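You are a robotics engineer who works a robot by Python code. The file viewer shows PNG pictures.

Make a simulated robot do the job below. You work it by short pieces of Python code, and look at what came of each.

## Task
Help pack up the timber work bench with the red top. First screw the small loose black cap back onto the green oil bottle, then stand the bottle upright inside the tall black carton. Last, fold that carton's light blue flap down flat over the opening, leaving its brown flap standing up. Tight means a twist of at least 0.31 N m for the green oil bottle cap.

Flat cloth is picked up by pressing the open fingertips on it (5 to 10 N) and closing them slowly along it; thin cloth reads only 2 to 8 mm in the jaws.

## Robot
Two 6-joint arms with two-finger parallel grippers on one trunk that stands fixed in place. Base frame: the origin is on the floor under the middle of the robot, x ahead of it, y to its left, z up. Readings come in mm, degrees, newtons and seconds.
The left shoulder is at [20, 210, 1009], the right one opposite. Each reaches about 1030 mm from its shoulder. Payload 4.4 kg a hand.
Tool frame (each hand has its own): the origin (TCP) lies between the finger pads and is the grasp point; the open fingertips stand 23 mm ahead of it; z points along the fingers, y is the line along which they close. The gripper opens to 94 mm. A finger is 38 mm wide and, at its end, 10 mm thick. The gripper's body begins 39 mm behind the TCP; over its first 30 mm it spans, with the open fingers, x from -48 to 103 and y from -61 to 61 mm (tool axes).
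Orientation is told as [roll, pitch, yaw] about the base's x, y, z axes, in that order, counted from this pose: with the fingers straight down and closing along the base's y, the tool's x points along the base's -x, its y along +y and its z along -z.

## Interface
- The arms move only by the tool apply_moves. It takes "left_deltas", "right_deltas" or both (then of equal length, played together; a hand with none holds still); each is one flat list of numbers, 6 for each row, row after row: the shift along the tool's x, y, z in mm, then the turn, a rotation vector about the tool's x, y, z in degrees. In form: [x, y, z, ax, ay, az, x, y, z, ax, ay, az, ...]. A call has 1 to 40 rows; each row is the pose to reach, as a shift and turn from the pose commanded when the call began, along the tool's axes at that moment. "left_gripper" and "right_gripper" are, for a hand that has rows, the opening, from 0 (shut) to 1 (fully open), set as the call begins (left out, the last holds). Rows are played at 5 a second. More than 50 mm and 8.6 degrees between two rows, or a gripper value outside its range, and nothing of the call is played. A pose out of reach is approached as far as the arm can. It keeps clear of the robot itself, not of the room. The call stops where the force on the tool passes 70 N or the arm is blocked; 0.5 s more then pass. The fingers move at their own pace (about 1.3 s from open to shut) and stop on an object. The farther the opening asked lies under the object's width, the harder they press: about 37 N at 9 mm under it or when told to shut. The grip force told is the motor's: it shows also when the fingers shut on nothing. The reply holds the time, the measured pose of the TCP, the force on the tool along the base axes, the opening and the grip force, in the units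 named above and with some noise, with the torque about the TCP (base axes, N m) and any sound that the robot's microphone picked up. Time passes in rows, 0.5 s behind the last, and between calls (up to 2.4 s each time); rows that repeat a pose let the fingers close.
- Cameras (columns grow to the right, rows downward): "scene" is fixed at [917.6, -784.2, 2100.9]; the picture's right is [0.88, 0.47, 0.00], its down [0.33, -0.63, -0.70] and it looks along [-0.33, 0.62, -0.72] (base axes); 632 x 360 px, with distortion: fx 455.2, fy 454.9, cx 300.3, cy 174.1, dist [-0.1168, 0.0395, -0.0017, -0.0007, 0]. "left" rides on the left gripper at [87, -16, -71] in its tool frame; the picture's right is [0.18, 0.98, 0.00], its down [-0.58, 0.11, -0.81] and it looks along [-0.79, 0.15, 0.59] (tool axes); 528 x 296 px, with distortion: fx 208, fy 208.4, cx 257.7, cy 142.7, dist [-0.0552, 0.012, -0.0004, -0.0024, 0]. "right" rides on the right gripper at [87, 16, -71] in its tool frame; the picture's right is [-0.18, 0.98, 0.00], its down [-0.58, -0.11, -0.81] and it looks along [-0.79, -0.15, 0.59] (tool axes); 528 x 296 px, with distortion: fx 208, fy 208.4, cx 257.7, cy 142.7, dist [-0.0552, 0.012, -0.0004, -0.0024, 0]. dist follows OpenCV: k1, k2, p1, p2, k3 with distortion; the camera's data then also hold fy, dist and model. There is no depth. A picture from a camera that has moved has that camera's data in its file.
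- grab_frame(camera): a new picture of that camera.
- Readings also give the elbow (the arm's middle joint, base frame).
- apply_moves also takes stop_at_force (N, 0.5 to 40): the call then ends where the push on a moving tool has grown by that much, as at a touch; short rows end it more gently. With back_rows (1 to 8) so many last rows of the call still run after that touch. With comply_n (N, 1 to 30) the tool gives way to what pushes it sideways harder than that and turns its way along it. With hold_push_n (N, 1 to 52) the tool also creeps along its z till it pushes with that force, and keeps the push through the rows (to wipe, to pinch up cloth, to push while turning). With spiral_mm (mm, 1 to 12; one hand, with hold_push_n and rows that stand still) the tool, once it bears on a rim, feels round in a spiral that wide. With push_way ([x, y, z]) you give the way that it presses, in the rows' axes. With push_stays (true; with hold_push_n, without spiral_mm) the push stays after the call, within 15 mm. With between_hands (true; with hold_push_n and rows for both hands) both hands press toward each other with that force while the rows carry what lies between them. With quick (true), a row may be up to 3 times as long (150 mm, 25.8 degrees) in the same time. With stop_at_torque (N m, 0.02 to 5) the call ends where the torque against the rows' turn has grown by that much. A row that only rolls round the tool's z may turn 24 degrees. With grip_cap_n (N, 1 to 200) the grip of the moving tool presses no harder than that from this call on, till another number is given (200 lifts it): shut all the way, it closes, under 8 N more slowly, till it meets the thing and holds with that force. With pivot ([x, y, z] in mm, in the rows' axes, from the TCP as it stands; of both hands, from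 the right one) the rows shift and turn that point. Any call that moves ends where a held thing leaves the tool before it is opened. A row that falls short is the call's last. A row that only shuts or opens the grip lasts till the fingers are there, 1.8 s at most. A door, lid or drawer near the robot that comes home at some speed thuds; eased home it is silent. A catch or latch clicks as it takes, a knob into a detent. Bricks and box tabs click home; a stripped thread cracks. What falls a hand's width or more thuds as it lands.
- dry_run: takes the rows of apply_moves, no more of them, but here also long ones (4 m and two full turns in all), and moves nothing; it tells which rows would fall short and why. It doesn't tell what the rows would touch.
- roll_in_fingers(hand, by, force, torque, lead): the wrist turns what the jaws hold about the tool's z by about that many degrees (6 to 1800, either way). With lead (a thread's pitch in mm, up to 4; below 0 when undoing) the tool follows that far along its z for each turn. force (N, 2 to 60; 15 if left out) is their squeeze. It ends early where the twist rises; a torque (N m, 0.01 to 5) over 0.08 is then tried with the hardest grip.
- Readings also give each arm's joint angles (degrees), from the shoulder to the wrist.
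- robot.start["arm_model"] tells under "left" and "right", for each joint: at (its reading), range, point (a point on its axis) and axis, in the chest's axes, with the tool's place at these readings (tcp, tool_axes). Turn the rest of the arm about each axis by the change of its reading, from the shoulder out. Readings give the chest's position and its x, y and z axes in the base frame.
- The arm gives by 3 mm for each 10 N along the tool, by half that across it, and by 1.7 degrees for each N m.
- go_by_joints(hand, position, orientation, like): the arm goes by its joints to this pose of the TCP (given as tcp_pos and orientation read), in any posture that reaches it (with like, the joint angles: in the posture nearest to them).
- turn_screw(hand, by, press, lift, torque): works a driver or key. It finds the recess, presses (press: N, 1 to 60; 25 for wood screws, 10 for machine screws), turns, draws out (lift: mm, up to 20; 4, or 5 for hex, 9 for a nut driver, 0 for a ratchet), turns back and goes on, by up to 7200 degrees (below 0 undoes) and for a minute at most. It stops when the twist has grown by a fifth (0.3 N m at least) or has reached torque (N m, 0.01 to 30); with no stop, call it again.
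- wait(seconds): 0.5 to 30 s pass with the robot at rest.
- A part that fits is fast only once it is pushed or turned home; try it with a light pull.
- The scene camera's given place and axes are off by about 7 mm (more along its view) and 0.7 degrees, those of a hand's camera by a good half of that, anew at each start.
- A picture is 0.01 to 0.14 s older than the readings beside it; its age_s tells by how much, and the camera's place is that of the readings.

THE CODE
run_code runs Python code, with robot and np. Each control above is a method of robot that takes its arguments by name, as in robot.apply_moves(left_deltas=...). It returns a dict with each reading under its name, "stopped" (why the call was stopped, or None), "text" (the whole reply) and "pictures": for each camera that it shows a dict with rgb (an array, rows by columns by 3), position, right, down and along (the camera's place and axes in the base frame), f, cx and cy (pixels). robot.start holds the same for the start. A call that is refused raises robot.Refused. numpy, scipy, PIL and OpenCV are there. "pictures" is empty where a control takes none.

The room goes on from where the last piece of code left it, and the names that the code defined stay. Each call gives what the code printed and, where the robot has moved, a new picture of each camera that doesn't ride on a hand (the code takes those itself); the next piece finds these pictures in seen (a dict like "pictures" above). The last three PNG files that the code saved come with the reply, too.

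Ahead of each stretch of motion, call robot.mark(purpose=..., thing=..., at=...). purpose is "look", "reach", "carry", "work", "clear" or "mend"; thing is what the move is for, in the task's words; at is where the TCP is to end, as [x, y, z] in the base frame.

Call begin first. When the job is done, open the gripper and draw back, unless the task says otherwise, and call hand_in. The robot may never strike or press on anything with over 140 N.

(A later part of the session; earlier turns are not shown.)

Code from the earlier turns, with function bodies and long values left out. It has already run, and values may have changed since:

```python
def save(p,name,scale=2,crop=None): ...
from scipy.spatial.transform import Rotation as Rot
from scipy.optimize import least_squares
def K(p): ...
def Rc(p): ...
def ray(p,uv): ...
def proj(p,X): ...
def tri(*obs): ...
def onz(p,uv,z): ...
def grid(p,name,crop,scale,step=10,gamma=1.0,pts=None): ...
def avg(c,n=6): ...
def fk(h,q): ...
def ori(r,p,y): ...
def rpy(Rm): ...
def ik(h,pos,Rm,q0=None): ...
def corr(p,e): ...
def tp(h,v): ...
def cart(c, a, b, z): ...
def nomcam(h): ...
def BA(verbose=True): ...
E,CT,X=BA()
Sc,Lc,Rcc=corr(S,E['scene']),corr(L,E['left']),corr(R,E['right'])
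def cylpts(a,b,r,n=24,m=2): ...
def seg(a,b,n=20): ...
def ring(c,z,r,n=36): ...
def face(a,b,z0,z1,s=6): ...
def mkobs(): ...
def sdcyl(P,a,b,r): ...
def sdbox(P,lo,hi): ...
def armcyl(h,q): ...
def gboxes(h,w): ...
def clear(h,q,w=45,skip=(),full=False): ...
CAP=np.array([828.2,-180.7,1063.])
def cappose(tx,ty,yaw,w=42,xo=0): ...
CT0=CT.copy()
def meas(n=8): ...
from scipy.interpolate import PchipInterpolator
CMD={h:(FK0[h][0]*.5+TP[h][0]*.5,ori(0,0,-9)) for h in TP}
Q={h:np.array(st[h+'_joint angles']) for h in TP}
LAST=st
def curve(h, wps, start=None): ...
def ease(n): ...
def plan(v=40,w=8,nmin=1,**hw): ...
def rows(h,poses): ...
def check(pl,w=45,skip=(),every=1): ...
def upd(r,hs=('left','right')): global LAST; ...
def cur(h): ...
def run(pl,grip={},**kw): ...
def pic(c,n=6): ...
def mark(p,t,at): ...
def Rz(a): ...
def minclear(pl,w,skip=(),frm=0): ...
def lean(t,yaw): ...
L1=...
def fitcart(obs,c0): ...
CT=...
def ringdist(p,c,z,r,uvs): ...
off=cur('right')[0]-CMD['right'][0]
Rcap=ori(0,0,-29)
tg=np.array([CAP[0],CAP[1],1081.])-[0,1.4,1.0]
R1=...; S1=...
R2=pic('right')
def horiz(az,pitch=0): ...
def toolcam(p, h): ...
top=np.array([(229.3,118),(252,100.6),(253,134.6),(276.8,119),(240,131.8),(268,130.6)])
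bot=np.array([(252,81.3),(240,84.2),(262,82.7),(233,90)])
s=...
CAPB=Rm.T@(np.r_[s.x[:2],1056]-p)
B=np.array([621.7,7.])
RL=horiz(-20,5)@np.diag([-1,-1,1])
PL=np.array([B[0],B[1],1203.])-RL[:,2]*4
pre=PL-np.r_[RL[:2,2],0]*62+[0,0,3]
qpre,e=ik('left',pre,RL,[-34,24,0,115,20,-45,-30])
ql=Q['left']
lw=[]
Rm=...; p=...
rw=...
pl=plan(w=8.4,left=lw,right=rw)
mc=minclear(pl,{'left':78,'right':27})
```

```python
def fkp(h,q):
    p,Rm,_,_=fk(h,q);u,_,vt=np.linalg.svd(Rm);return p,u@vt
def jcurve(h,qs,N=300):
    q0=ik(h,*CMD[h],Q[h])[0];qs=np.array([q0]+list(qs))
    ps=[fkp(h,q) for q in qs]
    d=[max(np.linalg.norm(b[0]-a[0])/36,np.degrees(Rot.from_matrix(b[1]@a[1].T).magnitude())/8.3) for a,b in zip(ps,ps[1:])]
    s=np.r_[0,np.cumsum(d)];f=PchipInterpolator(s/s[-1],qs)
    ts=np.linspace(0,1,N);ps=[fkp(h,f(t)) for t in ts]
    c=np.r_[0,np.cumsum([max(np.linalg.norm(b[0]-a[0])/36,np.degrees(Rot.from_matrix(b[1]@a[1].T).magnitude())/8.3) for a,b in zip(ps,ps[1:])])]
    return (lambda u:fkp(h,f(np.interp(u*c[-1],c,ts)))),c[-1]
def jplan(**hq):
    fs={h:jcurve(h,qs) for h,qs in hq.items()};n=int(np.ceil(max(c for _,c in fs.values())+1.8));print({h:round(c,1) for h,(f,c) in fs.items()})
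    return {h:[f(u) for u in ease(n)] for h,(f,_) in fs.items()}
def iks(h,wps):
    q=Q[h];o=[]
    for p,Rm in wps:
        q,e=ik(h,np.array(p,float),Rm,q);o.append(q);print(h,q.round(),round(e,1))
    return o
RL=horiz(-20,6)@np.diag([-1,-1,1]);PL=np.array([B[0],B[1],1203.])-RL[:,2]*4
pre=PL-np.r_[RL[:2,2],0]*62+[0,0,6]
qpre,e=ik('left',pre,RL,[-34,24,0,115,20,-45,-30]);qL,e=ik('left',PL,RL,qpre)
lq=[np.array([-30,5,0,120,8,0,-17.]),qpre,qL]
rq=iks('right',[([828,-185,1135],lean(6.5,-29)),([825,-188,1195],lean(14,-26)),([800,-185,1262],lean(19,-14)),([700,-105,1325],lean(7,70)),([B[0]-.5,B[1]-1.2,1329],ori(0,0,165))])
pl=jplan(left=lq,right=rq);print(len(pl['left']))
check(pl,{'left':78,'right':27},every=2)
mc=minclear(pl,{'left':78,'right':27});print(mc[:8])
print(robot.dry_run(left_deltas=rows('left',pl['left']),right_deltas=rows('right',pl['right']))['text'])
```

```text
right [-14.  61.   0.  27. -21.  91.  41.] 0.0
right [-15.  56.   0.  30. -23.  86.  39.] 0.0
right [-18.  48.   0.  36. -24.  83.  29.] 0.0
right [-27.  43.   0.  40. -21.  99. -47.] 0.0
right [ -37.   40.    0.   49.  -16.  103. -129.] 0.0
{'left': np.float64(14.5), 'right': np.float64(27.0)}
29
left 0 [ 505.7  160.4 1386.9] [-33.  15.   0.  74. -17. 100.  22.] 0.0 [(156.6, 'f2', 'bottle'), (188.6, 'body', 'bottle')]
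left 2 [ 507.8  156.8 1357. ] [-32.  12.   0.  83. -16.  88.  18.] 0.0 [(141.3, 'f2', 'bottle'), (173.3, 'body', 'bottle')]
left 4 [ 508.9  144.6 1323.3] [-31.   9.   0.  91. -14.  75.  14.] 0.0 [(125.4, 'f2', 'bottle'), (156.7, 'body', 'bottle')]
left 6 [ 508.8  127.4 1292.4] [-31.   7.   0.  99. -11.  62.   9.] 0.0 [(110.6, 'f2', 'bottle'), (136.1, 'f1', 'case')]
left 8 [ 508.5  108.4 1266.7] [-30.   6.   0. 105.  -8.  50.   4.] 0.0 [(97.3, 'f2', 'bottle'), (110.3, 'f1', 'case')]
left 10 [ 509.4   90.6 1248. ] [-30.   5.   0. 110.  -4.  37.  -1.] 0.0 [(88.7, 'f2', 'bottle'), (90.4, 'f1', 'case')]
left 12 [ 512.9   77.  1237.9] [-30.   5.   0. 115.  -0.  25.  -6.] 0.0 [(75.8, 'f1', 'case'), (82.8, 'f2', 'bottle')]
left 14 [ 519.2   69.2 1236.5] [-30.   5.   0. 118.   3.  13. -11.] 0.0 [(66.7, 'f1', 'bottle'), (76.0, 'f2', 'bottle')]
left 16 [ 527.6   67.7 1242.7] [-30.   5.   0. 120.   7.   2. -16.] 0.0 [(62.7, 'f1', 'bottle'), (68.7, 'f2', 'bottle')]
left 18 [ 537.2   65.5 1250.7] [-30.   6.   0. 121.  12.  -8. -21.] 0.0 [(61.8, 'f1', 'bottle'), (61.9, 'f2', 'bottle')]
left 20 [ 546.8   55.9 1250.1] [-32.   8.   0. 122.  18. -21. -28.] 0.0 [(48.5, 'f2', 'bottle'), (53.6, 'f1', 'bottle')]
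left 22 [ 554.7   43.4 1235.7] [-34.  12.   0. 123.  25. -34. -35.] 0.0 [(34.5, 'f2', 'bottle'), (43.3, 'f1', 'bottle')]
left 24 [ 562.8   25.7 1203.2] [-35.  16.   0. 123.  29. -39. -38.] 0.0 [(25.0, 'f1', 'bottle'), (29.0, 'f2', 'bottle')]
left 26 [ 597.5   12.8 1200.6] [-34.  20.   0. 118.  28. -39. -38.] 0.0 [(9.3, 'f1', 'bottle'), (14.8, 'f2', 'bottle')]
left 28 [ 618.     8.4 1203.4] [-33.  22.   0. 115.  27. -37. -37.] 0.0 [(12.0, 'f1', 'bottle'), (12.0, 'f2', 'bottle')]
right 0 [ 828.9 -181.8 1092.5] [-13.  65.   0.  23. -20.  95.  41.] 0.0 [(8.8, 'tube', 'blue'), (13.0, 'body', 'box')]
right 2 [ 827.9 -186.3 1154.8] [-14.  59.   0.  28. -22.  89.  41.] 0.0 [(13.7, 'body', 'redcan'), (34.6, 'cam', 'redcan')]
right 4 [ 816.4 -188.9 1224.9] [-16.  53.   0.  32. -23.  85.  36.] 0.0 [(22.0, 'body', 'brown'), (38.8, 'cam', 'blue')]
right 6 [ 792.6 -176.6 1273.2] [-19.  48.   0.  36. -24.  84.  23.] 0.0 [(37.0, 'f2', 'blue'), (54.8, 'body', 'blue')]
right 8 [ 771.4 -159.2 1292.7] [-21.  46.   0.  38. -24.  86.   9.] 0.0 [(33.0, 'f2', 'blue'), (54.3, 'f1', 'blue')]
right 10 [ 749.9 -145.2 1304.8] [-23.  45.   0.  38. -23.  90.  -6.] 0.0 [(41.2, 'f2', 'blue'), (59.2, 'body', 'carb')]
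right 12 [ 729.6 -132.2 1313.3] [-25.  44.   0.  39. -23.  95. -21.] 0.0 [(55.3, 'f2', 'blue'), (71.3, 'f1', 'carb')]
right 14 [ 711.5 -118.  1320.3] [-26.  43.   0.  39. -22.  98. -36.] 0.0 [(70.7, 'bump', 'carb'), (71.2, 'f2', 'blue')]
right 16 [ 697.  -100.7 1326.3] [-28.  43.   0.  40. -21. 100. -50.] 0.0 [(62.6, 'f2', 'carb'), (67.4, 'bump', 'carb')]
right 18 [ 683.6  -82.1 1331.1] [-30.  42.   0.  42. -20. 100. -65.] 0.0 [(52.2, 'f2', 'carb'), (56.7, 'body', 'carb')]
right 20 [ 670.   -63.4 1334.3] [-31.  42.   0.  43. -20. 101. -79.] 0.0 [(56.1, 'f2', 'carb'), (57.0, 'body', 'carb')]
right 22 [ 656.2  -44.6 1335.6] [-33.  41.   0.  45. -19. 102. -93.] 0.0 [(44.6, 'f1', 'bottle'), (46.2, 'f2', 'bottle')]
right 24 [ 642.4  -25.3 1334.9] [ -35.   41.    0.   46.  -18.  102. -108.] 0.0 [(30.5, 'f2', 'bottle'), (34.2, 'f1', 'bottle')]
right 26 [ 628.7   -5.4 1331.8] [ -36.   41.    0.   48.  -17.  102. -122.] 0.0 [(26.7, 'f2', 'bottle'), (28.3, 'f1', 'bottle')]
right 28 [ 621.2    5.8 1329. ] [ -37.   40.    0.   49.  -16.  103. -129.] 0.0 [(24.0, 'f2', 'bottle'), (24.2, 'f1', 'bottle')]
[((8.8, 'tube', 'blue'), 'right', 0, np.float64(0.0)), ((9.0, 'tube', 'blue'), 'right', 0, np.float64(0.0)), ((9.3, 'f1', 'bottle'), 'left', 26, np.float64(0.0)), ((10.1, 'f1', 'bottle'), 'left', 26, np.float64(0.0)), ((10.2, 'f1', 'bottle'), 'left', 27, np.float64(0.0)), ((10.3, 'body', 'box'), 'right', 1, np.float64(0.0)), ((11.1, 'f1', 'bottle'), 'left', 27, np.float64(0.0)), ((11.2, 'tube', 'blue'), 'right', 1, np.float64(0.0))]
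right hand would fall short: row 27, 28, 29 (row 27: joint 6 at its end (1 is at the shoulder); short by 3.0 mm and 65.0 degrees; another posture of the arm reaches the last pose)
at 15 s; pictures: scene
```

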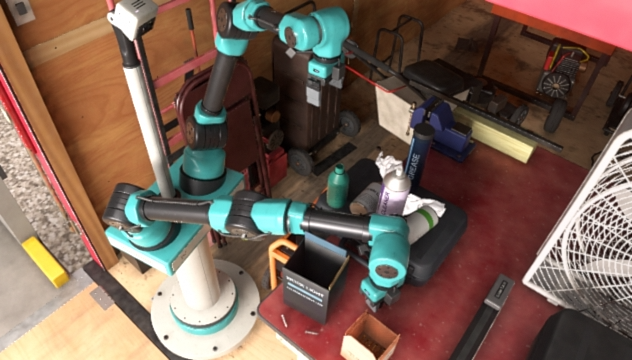

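```python
def rows(h,poses):
    p0,Ra=CMD[h];out=[];prev=np.zeros(3)
    for p,Rm in poses:
        v=Rot.from_matrix(Ra.T@Rm).as_rotvec(degrees=True);n=np.linalg.norm(v)
        if n>1e-6: v=min([v+v/n*360*k for k in(-1,0,1)],key=lambda x:np.linalg.norm(x-prev))
        prev=v;out+=[float(x) for x in np.r_[Ra.T@(p-p0),v]]
    return out
pre=PL-np.r_[RL[:2,2],0]*62+[0,0,8]
qpre,e=ik('left',pre,RL,[-34,24,0,115,20,-45,-30])
lq=[np.array([-30,6,0,113,6,5,-15.]),qpre]
rq=iks('right',[([828,-185,1135],lean(6.5,-29)),([825,-188,1195],lean(14,-26)),([800,-185,1262],lean(19,-14)),([700,-105,1325],lean(7,75)),([B[0]-.5,B[1]-1.2,1329],ori(0,0,185))])
pl=jplan(left=lq,right=rq)
print(np.array([p for p,_ in pl['left']])[::3])
mc=minclear(pl,{'left':78,'right':27});print(mc[:3],[m for m in mc if m[1]=='left'][:2])
t=robot.dry_run(left_deltas=rows('left',pl['left']),right_deltas=rows('right',pl['right']))['text'];print(t)
if 'every row' in t and mc[0][0][0]>8:
    mark('carry','small black cap',pl['right'][-1][0])
    r=run(pl,{'left':78})
    R1=pic('right');L1=pic('left');S1=pic('scene')
    bp=np.concatenate([ring(B,1282,10.7,16),ring(B,1240,27,24),ring(B,1151,27,24)])
    grid(R1,'r.png',(100,0,400,200),5,20,gamma=.6,pts=proj(R1,bp))
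    grid(L1,'l.png',(0,0,528,296),2.8,20,gamma=.6,pts=proj(L1,bp))
    grid(S1,'s.png',(150,0,450,300),4,20,gamma=.6)
```

```text
right [-14.  61.   0.  27. -21.  91.  41.] 0.0
right [-15.  56.   0.  30. -23.  86.  39.] 0.0
right [-18.  48.   0.  36. -24.  83.  29.] 0.0
right [-27.  43.   0.  40. -21.  99. -52.] 0.0
right [ -37.   40.    0.   49.  -16.  102. -149.] 0.0
{'left': np.float64(12.0), 'right': np.float64(29.4)}
[[ 505.6  161.4 1390.6]
 [ 511.   162.9 1372.3]
 [ 518.6  151.7 1351.9]
 [ 526.4  133.4 1333. ]
 [ 533.8  112.2 1316.5]
 [ 540.7   91.7 1303.2]
 [ 547.    75.6 1293.4]
 [ 552.6   67.2 1287.1]
 [ 557.8   59.6 1277.4]
 [ 562.3   39.  1246.6]
 [ 560.6   29.7 1214.9]]
[((8.8, 'tube', 'blue'), 'right', 0, np.float64(0.0)), ((9.0, 'tube', 'blue'), 'right', 0, np.float64(0.0)), ((10.4, 'body', 'box'), 'right', 1, np.float64(0.0))] [((28.0, 'f1', 'bottle'), 'left', 29, np.float64(0.0)), ((28.2, 'f1', 'bottle'), 'left', 29, np.float64(0.0))]
every row is in reach
t 21.8 stopped None {"left joints allow a turn about the tool's z of": [130.0, -210.0], "right joints allow a turn about the tool's z of": [320.0, -20.0]}
  left [561.7, 30.0, 1212.4] [2.1, -84.2, -22.1] F [0.6, -1.0, -0.9] T [0.0, -0.01, 0.01] w 77.9 0.0 cmd [ 560.    29.4 1211.4] q [-35.  16.   0. 123.  29. -39. -39.]
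  right [620.8, 5.2, 1328.7] [-0.1, 0.0, -174.9] F [0.8, -1.2, 0.3] T [0.03, -0.01, 0.04] w 26.8 17.8 cmd [ 621.2    5.8 1329. ] q [ -37.   41.    0.   49.  -16.  103. -150.]
at 22 s; pictures: scene, r.png, l.png, s.png
```

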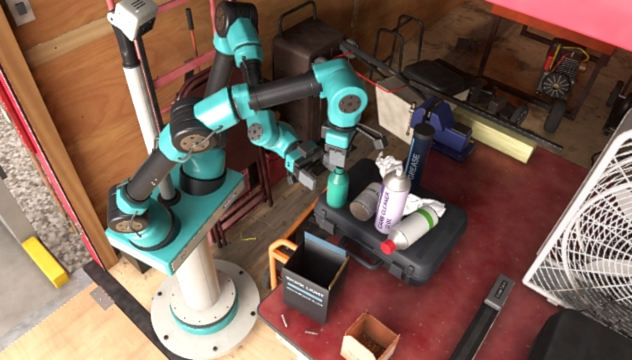

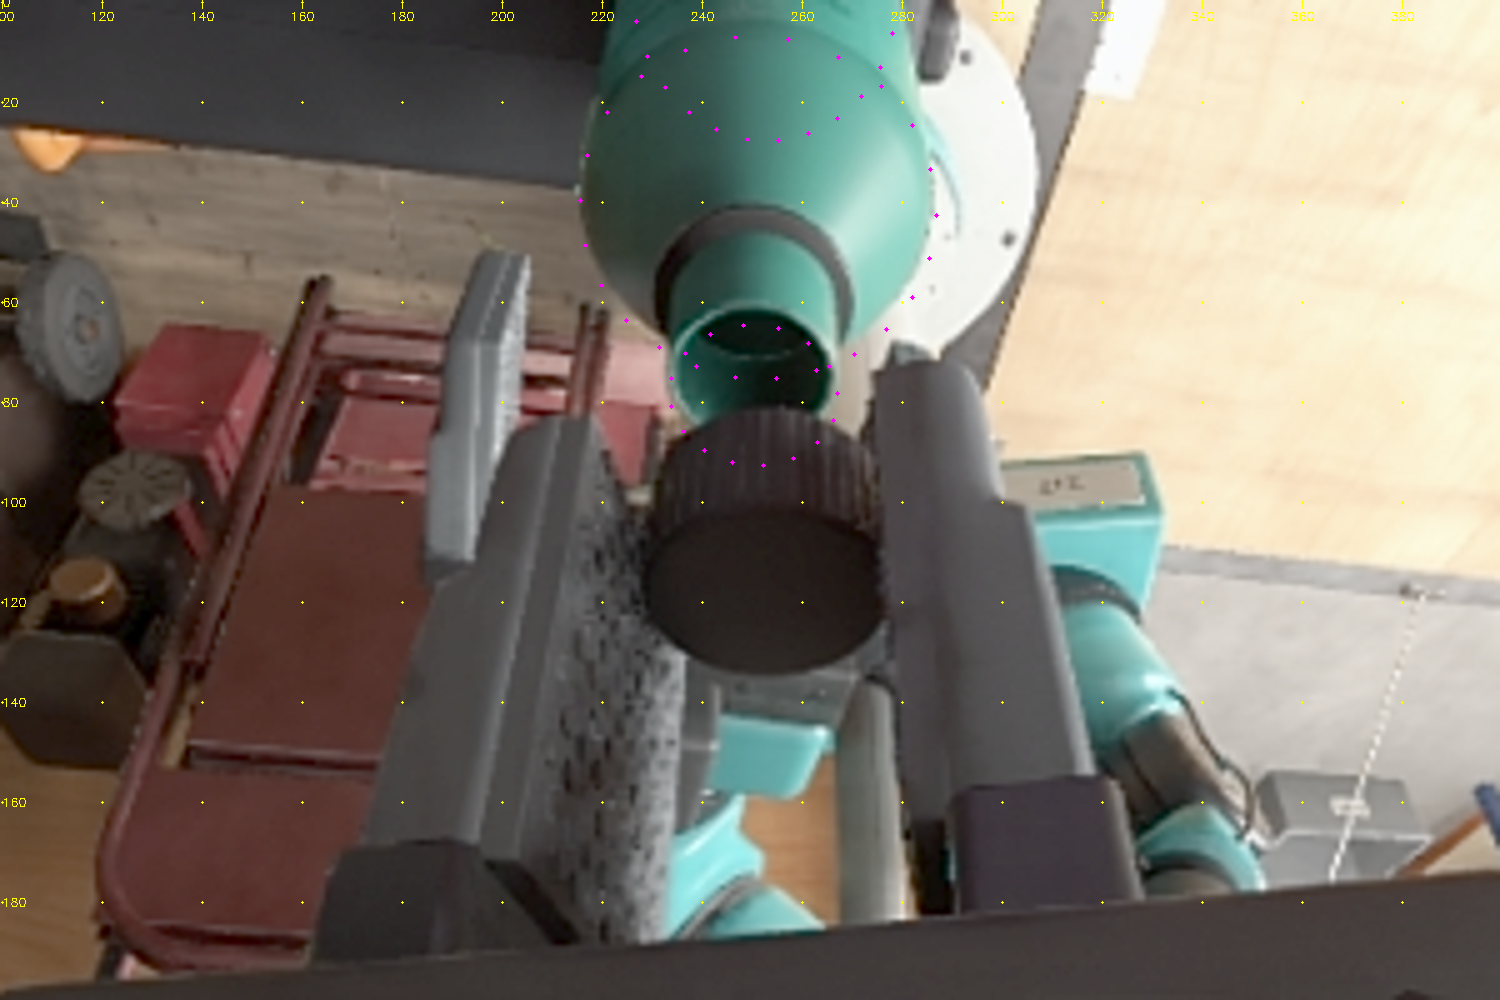

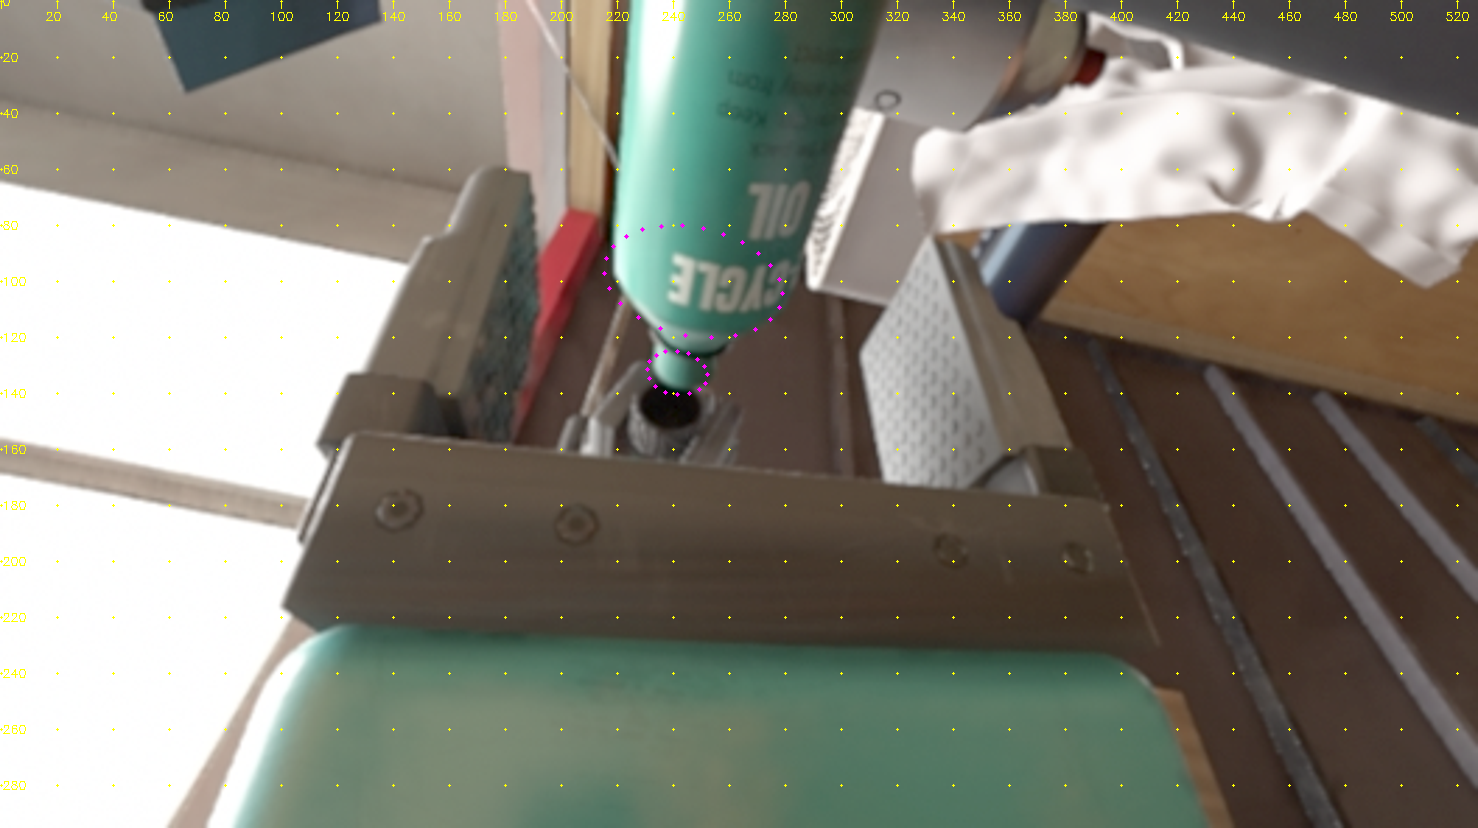

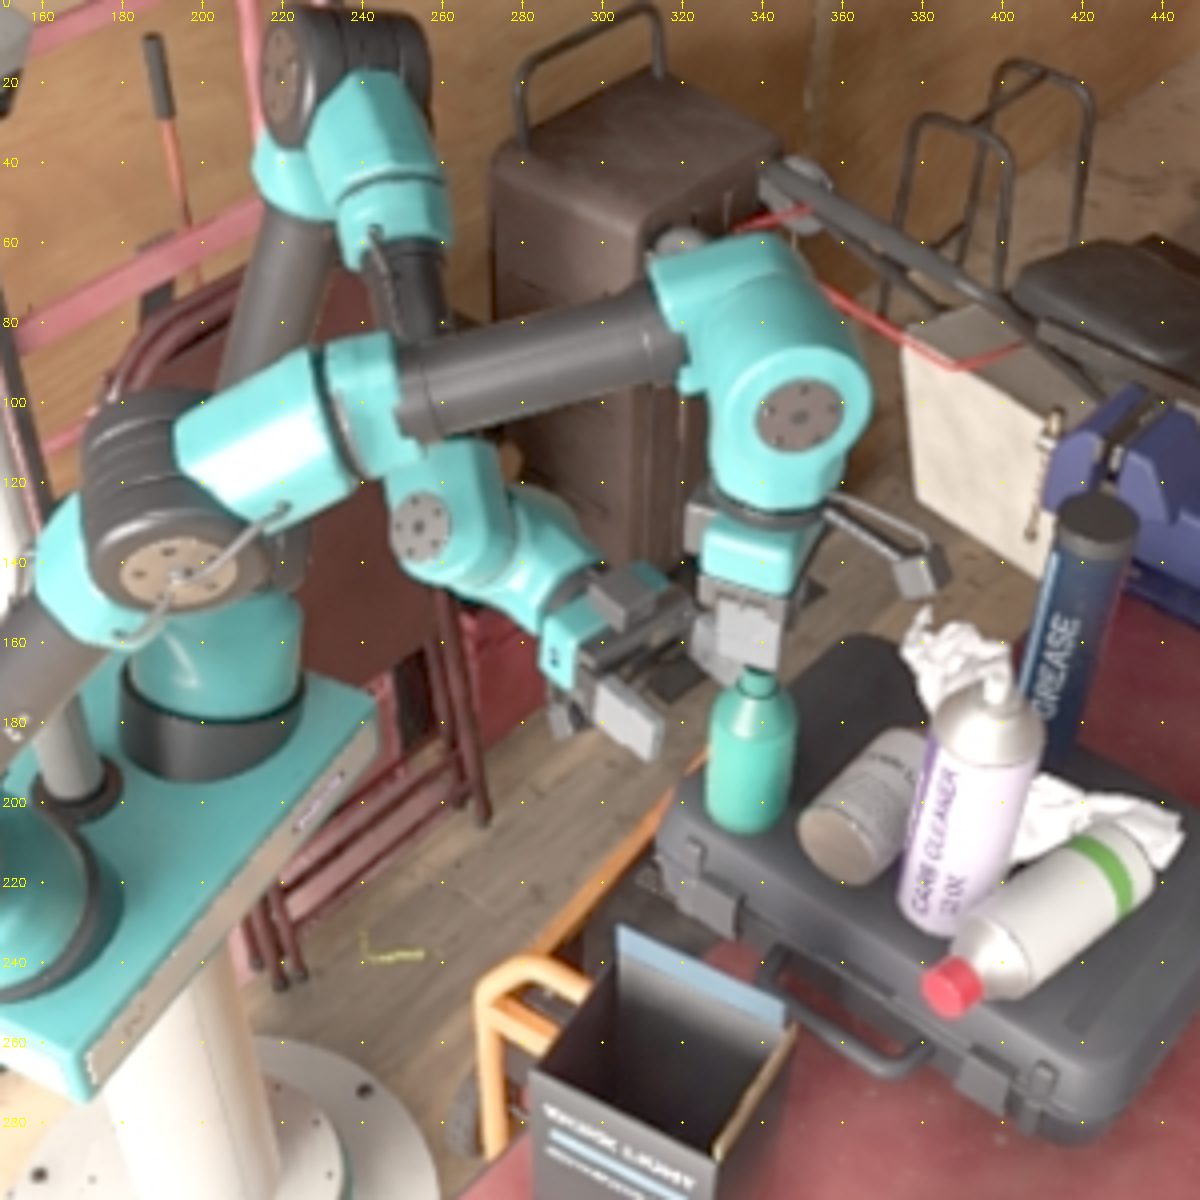

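```python
RL=horiz(-20,9)@np.diag([-1,-1,1]);PL=np.array([B[0],B[1],1202.])-RL[:,2]*4+RL[:,1]*.7
mark('reach','green oil bottle',PL)
pl=plan(v=18,left=[(PL,RL)])
r=run(pl,stop_at_force=5)
L1=pic('left');R1=pic('right')
Lt=toolcam(L1,'left')
grid(L1,'l.png',(100,0,440,200),4,20,gamma=.7)
grid(R1,'r.png',(150,0,350,150),7,10,gamma=.6)
```

```text
t 24.7 stopped None {"left joints allow a turn about the tool's z of": [130.0, -210.0]}
  left [620.4, 9.0, 1204.0] [0.4, -81.3, -20.4] F [-0.6, 0.2, -0.1] T [-0.03, 0.03, -0.01] w 77.9 0.0 cmd [ 618.2    9.  1202.6] q [-33.  22.   0. 113.  31. -33. -42.]
at 25 s; pictures: scene, l.png, r.png
```

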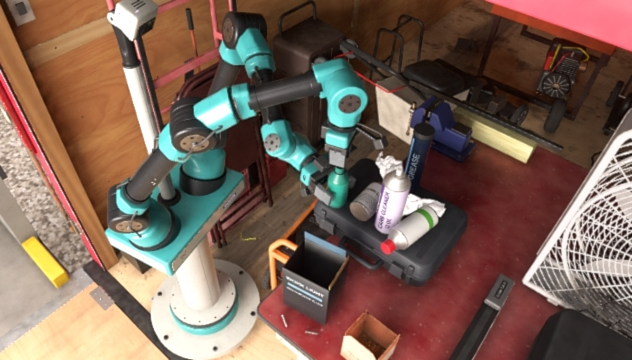

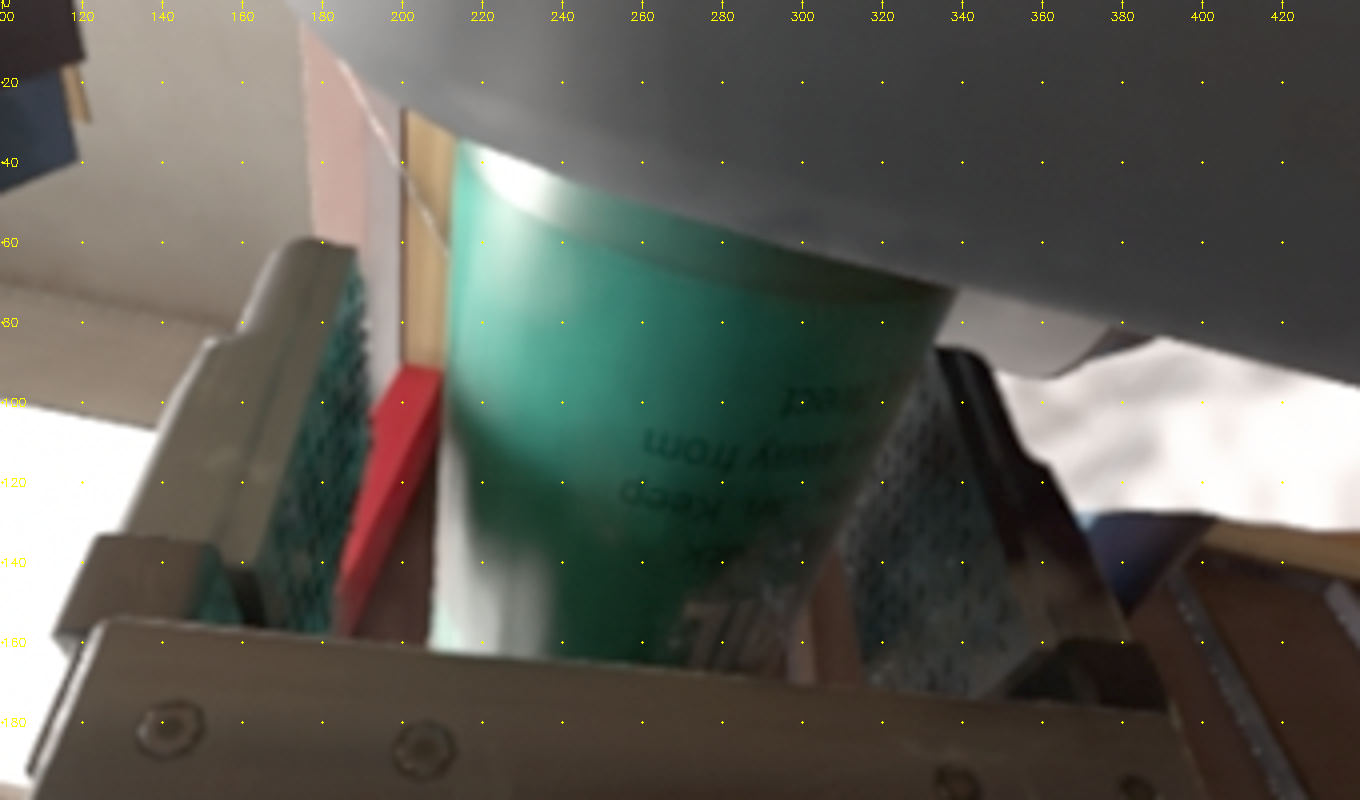

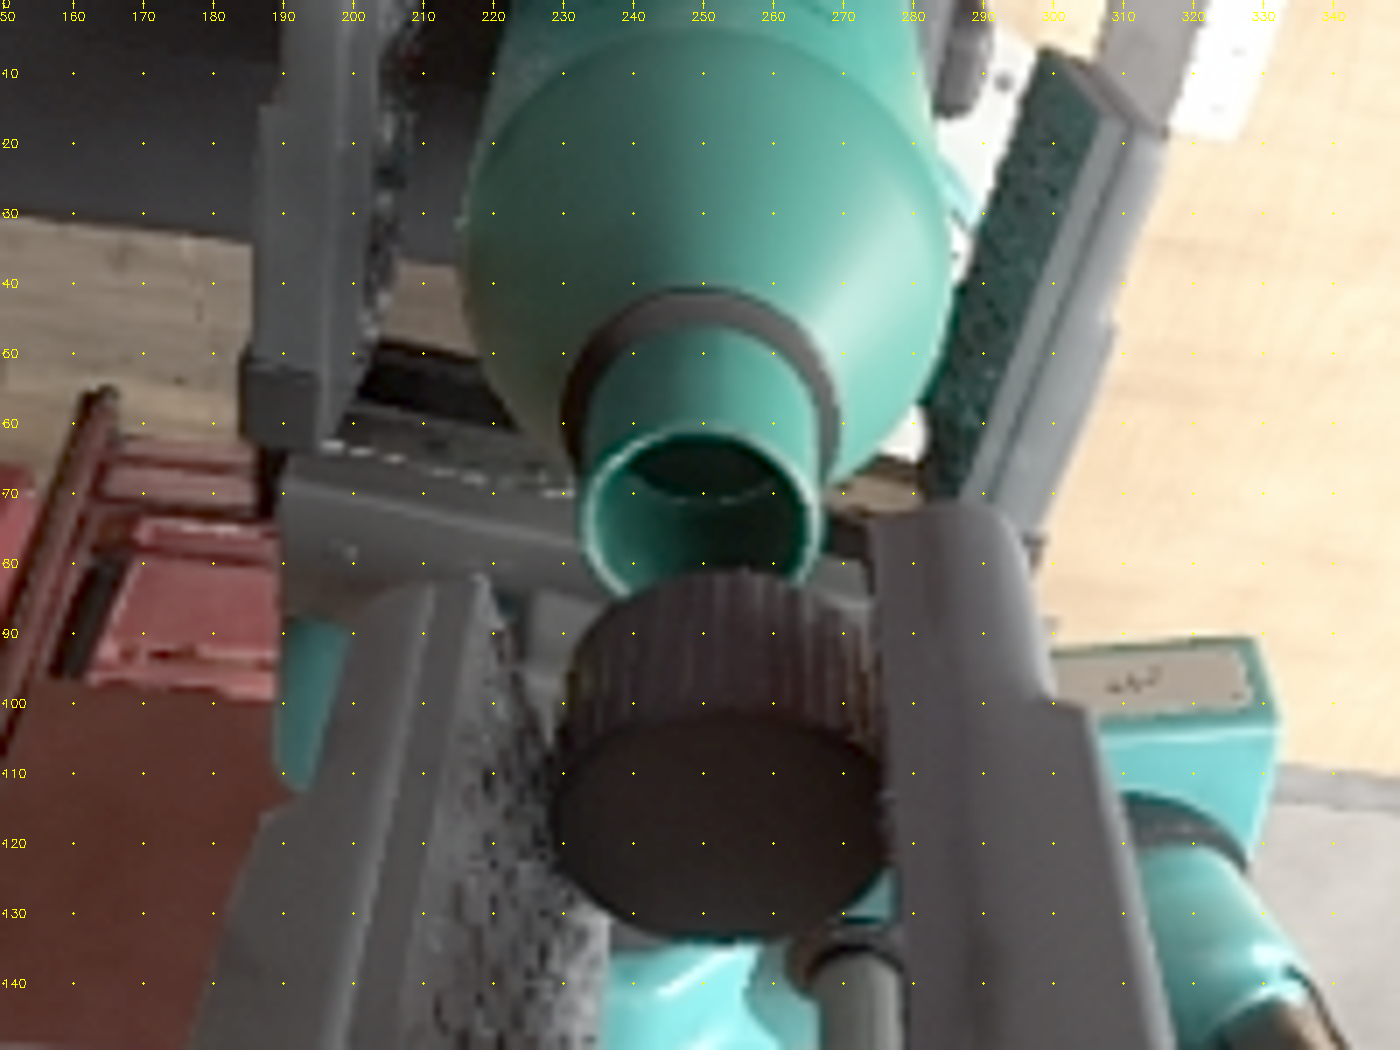

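```python
def silfit(p,uvs,r):
    def f(x):
        o=[]
        for uv in uvs:
            c,d=ray(p,uv);n=np.array([-d[1],d[0]]);n/=np.linalg.norm(n);o.append(abs(n@(x-c[:2]))-r)
        return o
    s=least_squares(f,B);return s.x,s.fun
x,f=silfit(L1,[(213,40),(210,100),(207,160),(336,76),(306,137),(295,163)],27)
p,Rm=cur('left');print(x,f,Rm.T@(np.r_[x,p[2]]-p))
r=run({'left':[CMD['left']]},{'left':0},grip_cap_n=25)
R1=pic('right',10);S1=pic('scene',10)
grid(R1,'r.png',(205,0,305,140),9,10,gamma=.6)
grid(S1,'s.png',(290,110,400,220),9,10,gamma=.7)
```

```text
[624.7   7.9] [-0.4 -0.1  0.5 -0.2 -0.4  0.5] [-0.7  0.5  4.4]
t 26.0 stopped None {"left joints allow a turn about the tool's z of": [130.0, -210.0]}
  left [620.4, 8.9, 1204.0] [0.4, -81.3, -20.6] F [-0.6, 0.1, 0.5] T [0.01, -0.01, -0.03] w 53.0 21.7 cmd [ 618.2    9.  1202.6] q [-33.  22.   0. 113.  31. -33. -42.]
at 26 s; pictures: scene, r.png, s.png
```

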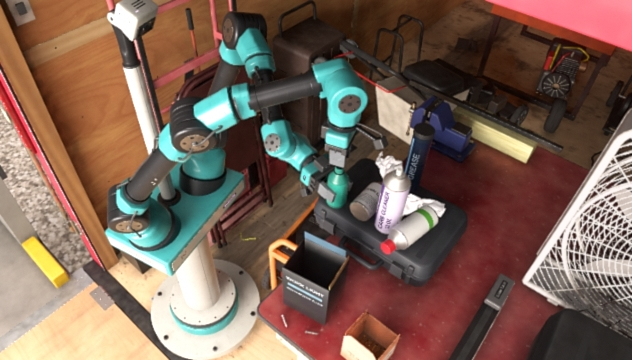

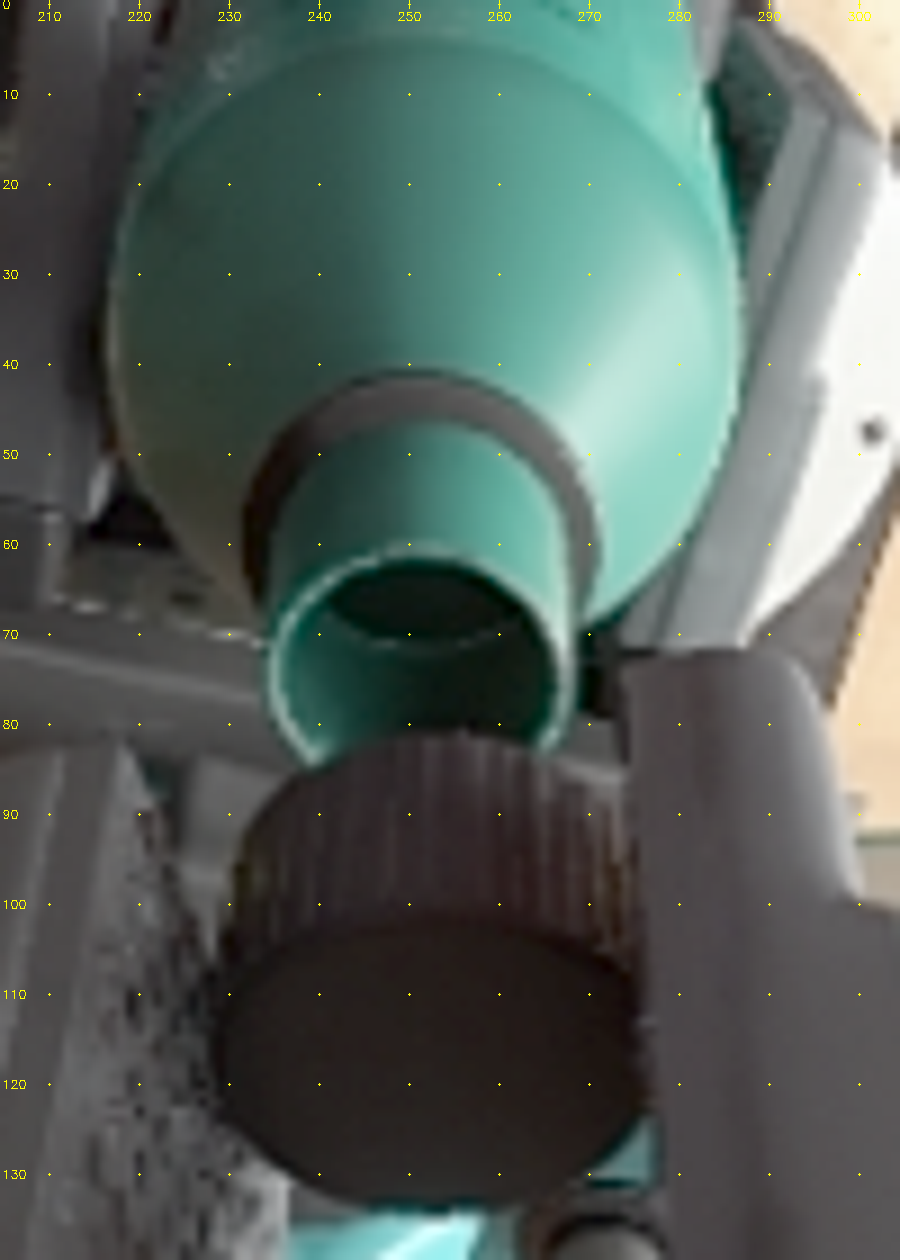

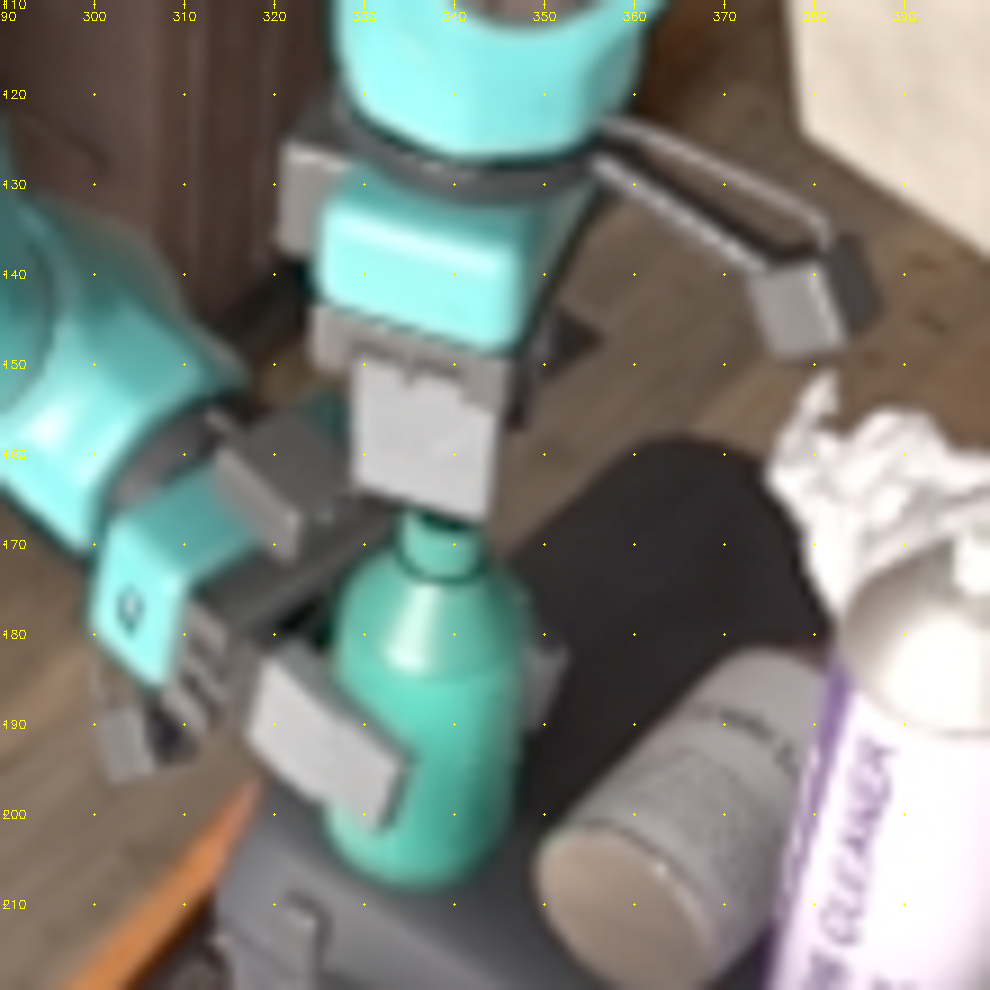

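```python
p,Rm=cur('right');print(p)
print('finger pred',proj(S1,[p+Rm@[a,22.5,23] for a in(-18,18)]),'obs (329,163) (343.5,167.3)')
mo=np.array([(234.3,74.5),(268.6,75),(251,60.2),(239,65),(263.5,65),(238.5,84),(265.5,83)])
for z in(1278,1280,1282,1284):
    s=least_squares(lambda x:ringdist(R1,x[:2],z,x[2],mo),[622,7,10.7],diff_step=1e-4);print(z,s.x,'scene',proj(S1,[*s.x[:2],z-10]))
sh=np.array([(251,3.6),(216.3,35),(287,37),(225,15.3),(276,14.3),(219.3,50),(284.5,50)])
s=least_squares(lambda x:ringdist(R1,x[:2],x[2],26.7,sh),[622,7,1240],diff_step=1e-4);print('shoulder',s.x,s.fun)
top=np.array([(228.3,116),(252,101.2),(253,134.3),(276.8,117),(240,131.6),(268,130.2)]);bot=np.array([(252,80.8),(240,84.2),(264,82.7),(233,90)])
for rr in(12.6,13,13.4):
    s=least_squares(lambda x:np.r_[ringdist(R1,x[:2],x[2]+x[3],rr,top),ringdist(R1,x[:2],x[2],rr,bot)],[622,6,1304,15],diff_step=1e-4);print('cap',rr,s.x,Rm.T@(s.x[:3]-p),np.abs(s.fun).max().round(2))
```

```text
[ 620.9    5.2 1328.7]
finger pred [[329.3 163.5]
 [343.1 167.5]] obs (329,163) (343.5,167.3)
1278 [621.6   6.4  11.1] scene [[338.6 170.2]]
1280 [623.    6.2  10.9] scene [[339.1 169.9]]
1282 [624.5   6.   10.7] scene [[339.7 169.6]]
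1284 [625.9   5.8  10.5] scene [[340.2 169.2]]
shoulder [ 622.9    6.6 1237.4] [-0.2 -0.3 -0.4  0.2  0.3  0.2  0.2]
cap 12.6 [ 623.6    4.9 1302.8   15.4] [ 2.7  0.6 25.9] 0.41
cap 13 [ 621.1    5.2 1300.    15.9] [ 0.2  0.1 28.7] 0.41
cap 13.4 [ 618.5    5.6 1297.1   16.4] [-2.3 -0.4 31.6] 0.41
at 26 s; pictures: none, as the robot has not moved
```

```python
p0,Ra=CMD['right']
mark('carry','small black cap',[622,6.4,1296])
r=run(plan(v=10,right=[(p0+[0,1.2,-23],Ra)]))
R3=pic('right',10);S3=pic('scene',10)
grid(R3,'r.png',(205,20,305,140),9,10,gamma=.6)
grid(S3,'s.png',(310,140,370,200),15,10,gamma=.7)
```

```text
t 27.1 stopped None {"right joints allow a turn about the tool's z of": [320.0, -20.0]}
  right [621.5, 7.1, 1309.5] [-0.2, 0.1, -175.0] F [-1.1, 0.0, 4.1] T [0.01, 0.01, -0.01] w 26.8 17.8 cmd [ 621.2    7.  1306. ] q [ -37.   39.    0.   54.  -16.   98. -149.]
at 27 s; pictures: scene, r.png, s.png
```

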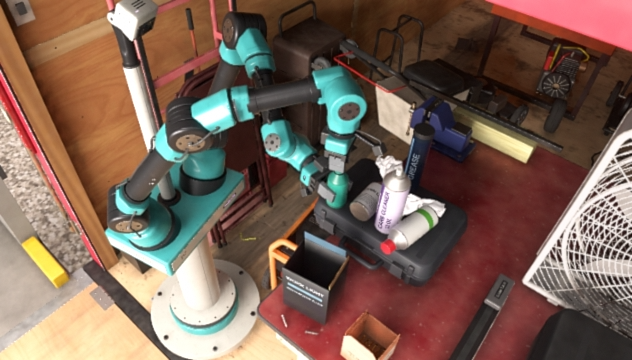

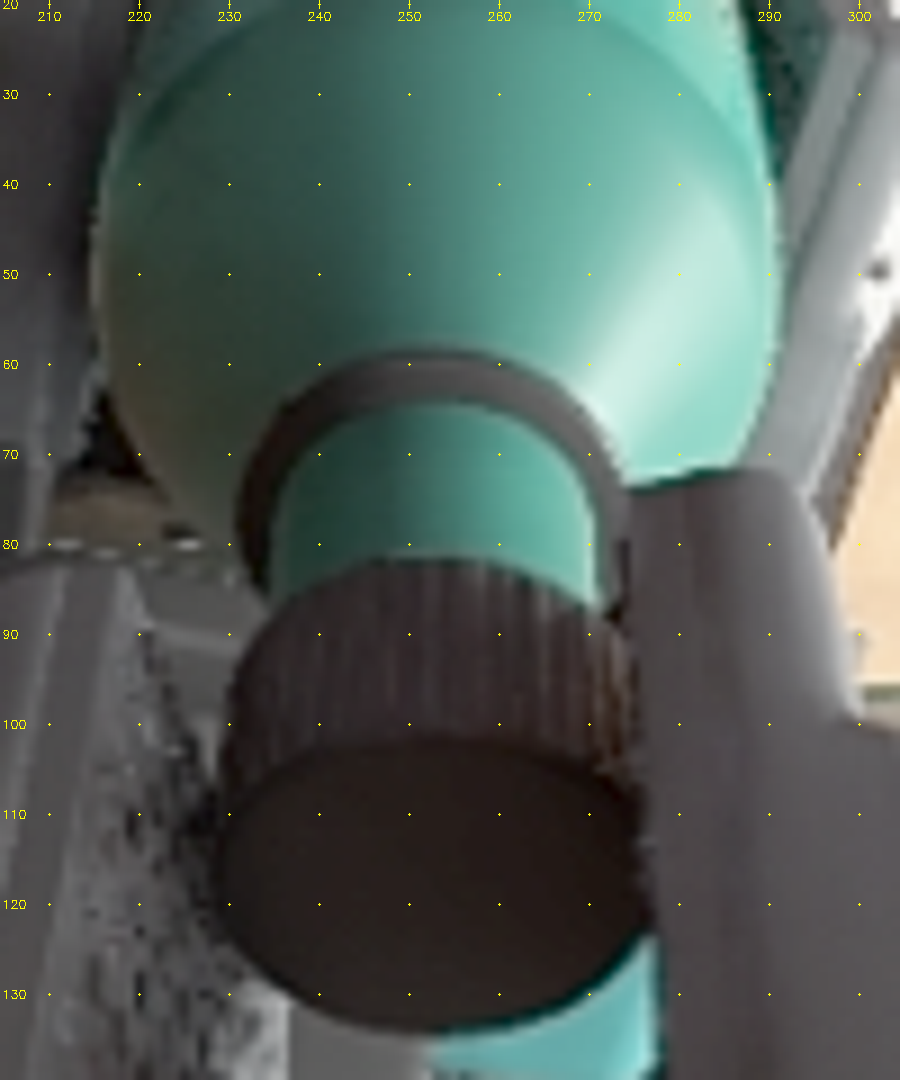

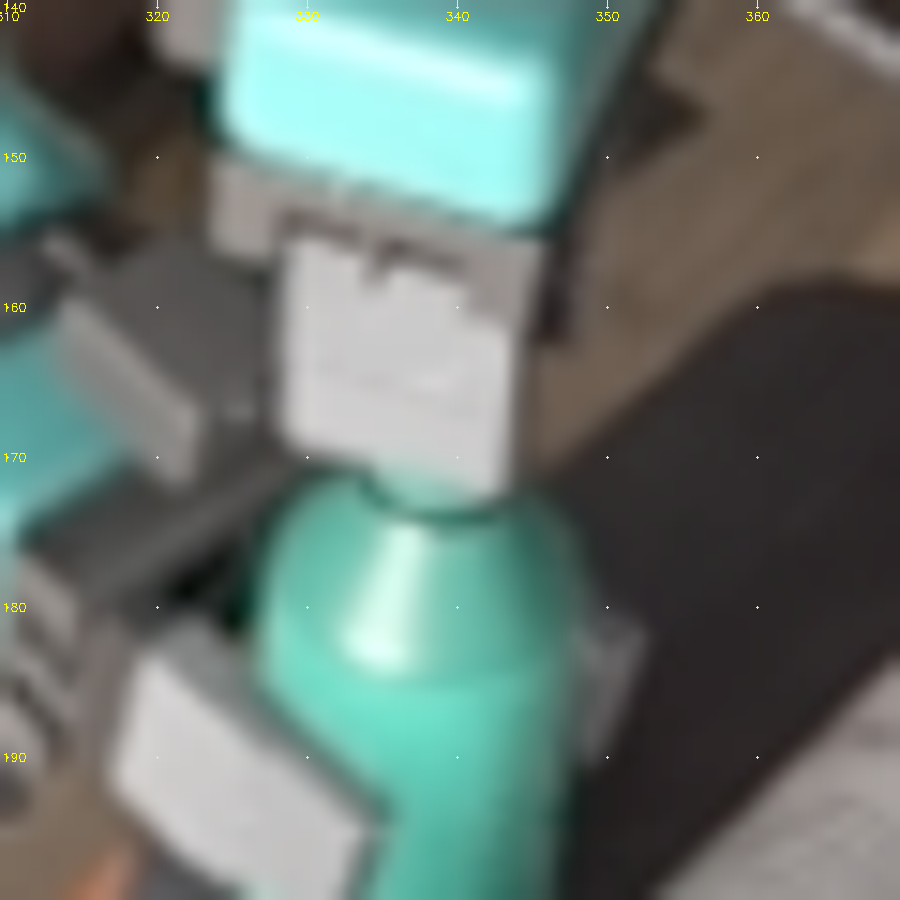

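```python
print(LAST['left_wrist_force'],LAST['left_torque'],LAST['left_tcp_pos'])
p,Rm=cur('right');print('cam move',R3['position']-R1['position'],'cam in tool',Rm.T@(R3['position']-p),toolcam(R3,'right')['position'])
top=np.array([(228.3,116),(252,101.2),(253,134.3),(277.2,117),(240,131.6),(268,130.2)]);bot=np.array([(252,81.2),(240,84.2),(264,83.4),(233,90),(270,86.6)])
for z in(1280,1282,1284,1286):
    s=least_squares(lambda x:np.r_[ringdist(R3,x[:2],z+x[3],x[2],top),ringdist(R3,x[:2],z,x[2],bot)],[622,6,13,15],diff_step=1e-4)
    m=least_squares(lambda x:ringdist(R1,x[:2],z,x[2],mo),[622,7,10.7],diff_step=1e-4)
    print(z,'cap',s.x,'mouth',m.x,'d',m.x[:2]-s.x[:2])
print(tri((R1,(251,46.2)),(R3,(252.8,64.2))),tri((R1,(251,40.3)),(R3,(252.5,57.8))))
```

```text
[0.6, -0.3, 0.4] [0.07, 0.04, -0.01] [620.4, 8.8, 1204.0]
cam move [ -1.1   1.5 -19.8] cam in tool [ 79.8  17.1 -63.4] [ 79.7  16.  -62.7]
1280 cap [619.5   6.9  13.2  15.6] mouth [623.    6.2  10.9] d [ 3.5 -0.6]
1282 cap [621.3   6.6  12.9  15.3] mouth [624.5   6.   10.7] d [ 3.1 -0.6]
1284 cap [623.1   6.4  12.6  15. ] mouth [625.9   5.8  10.5] d [ 2.8 -0.6]
1286 cap [624.9   6.2  12.3  14.6] mouth [627.3   5.6  10.3] d [ 2.4 -0.6]
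(array([ 642.2,    4.4, 1279.1]), array([0.1, 0.1])) (array([ 645.1,    4.2, 1278. ]), array([0.2, 0.2]))
at 27 s; pictures: none, as the robot has not moved
```

```python
def pic(c,n=6):
    q=avg(c,n)
    if c=='scene': return corr(q,E[c])
    t=toolcam(q,c);p,Rm=cur(c)
    t['position']=p+Rm@t['position']
    for k in('right','down','along'): t[k]=Rm@t[k]
    return t
p0,Ra=CMD['right']
d=np.array([1.7,-.9,0])
r=run({'right':[(p0+d*k,Ra) for k in(.33,.66,1,1,1,1)]},hold_push_n=5)
print(r['text'][-500:]);print(LAST['left_wrist_force'],LAST['left_torque'])
R4=pic('right',10)
grid(R4,'r.png',(205,20,305,140),9,10,gamma=.6)
```

```text
t 28.4 stopped None {"right joints allow a turn about the tool's z of": [320.0, -20.0]}
  right [622.4, 7.0, 1309.8] [-0.2, 0.2, -175.1] F [-1.2, 1.5, 5.5] T [0.04, 0.0, 0.01] w 26.8 17.8 cmd [ 622.9    6.1 1306. ] q [ -37.   39.    0.   54.  -16.   99. -149.]
tcp_pos: [622.4, 7.0, 1309.8]
right_orientation: [-0.2, 0.2, -175.1]
right_wrist_force: [-1.2, 1.5, 5.5]
right_mean force: [-1.56, 0.89, 4.97]
right_torque: [0.04, 0.0, 0.01]
right_gripper_width: 26.8
right_gripper_force: 17.8
right_joint angles: [-36.9, 39.4, 0.0, 53.7, -16.0, 98.6, -148.9]
right_elbow: [285.5, -139.4, 1392.5]
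right joints allow a turn about the tool's z of: [320.0, -20.0]
chest position: [0.1, -0.6, 1008.5]
chest axes: [[1.0, 0.0, 0.0001], [0.0, 1.0, 0.0], [-0.0001, 0.0, 1.0]]
[0.4, -0.9, 0.0] [0.01, 0.07, -0.04]
at 28 s; pictures: scene, r.png
```

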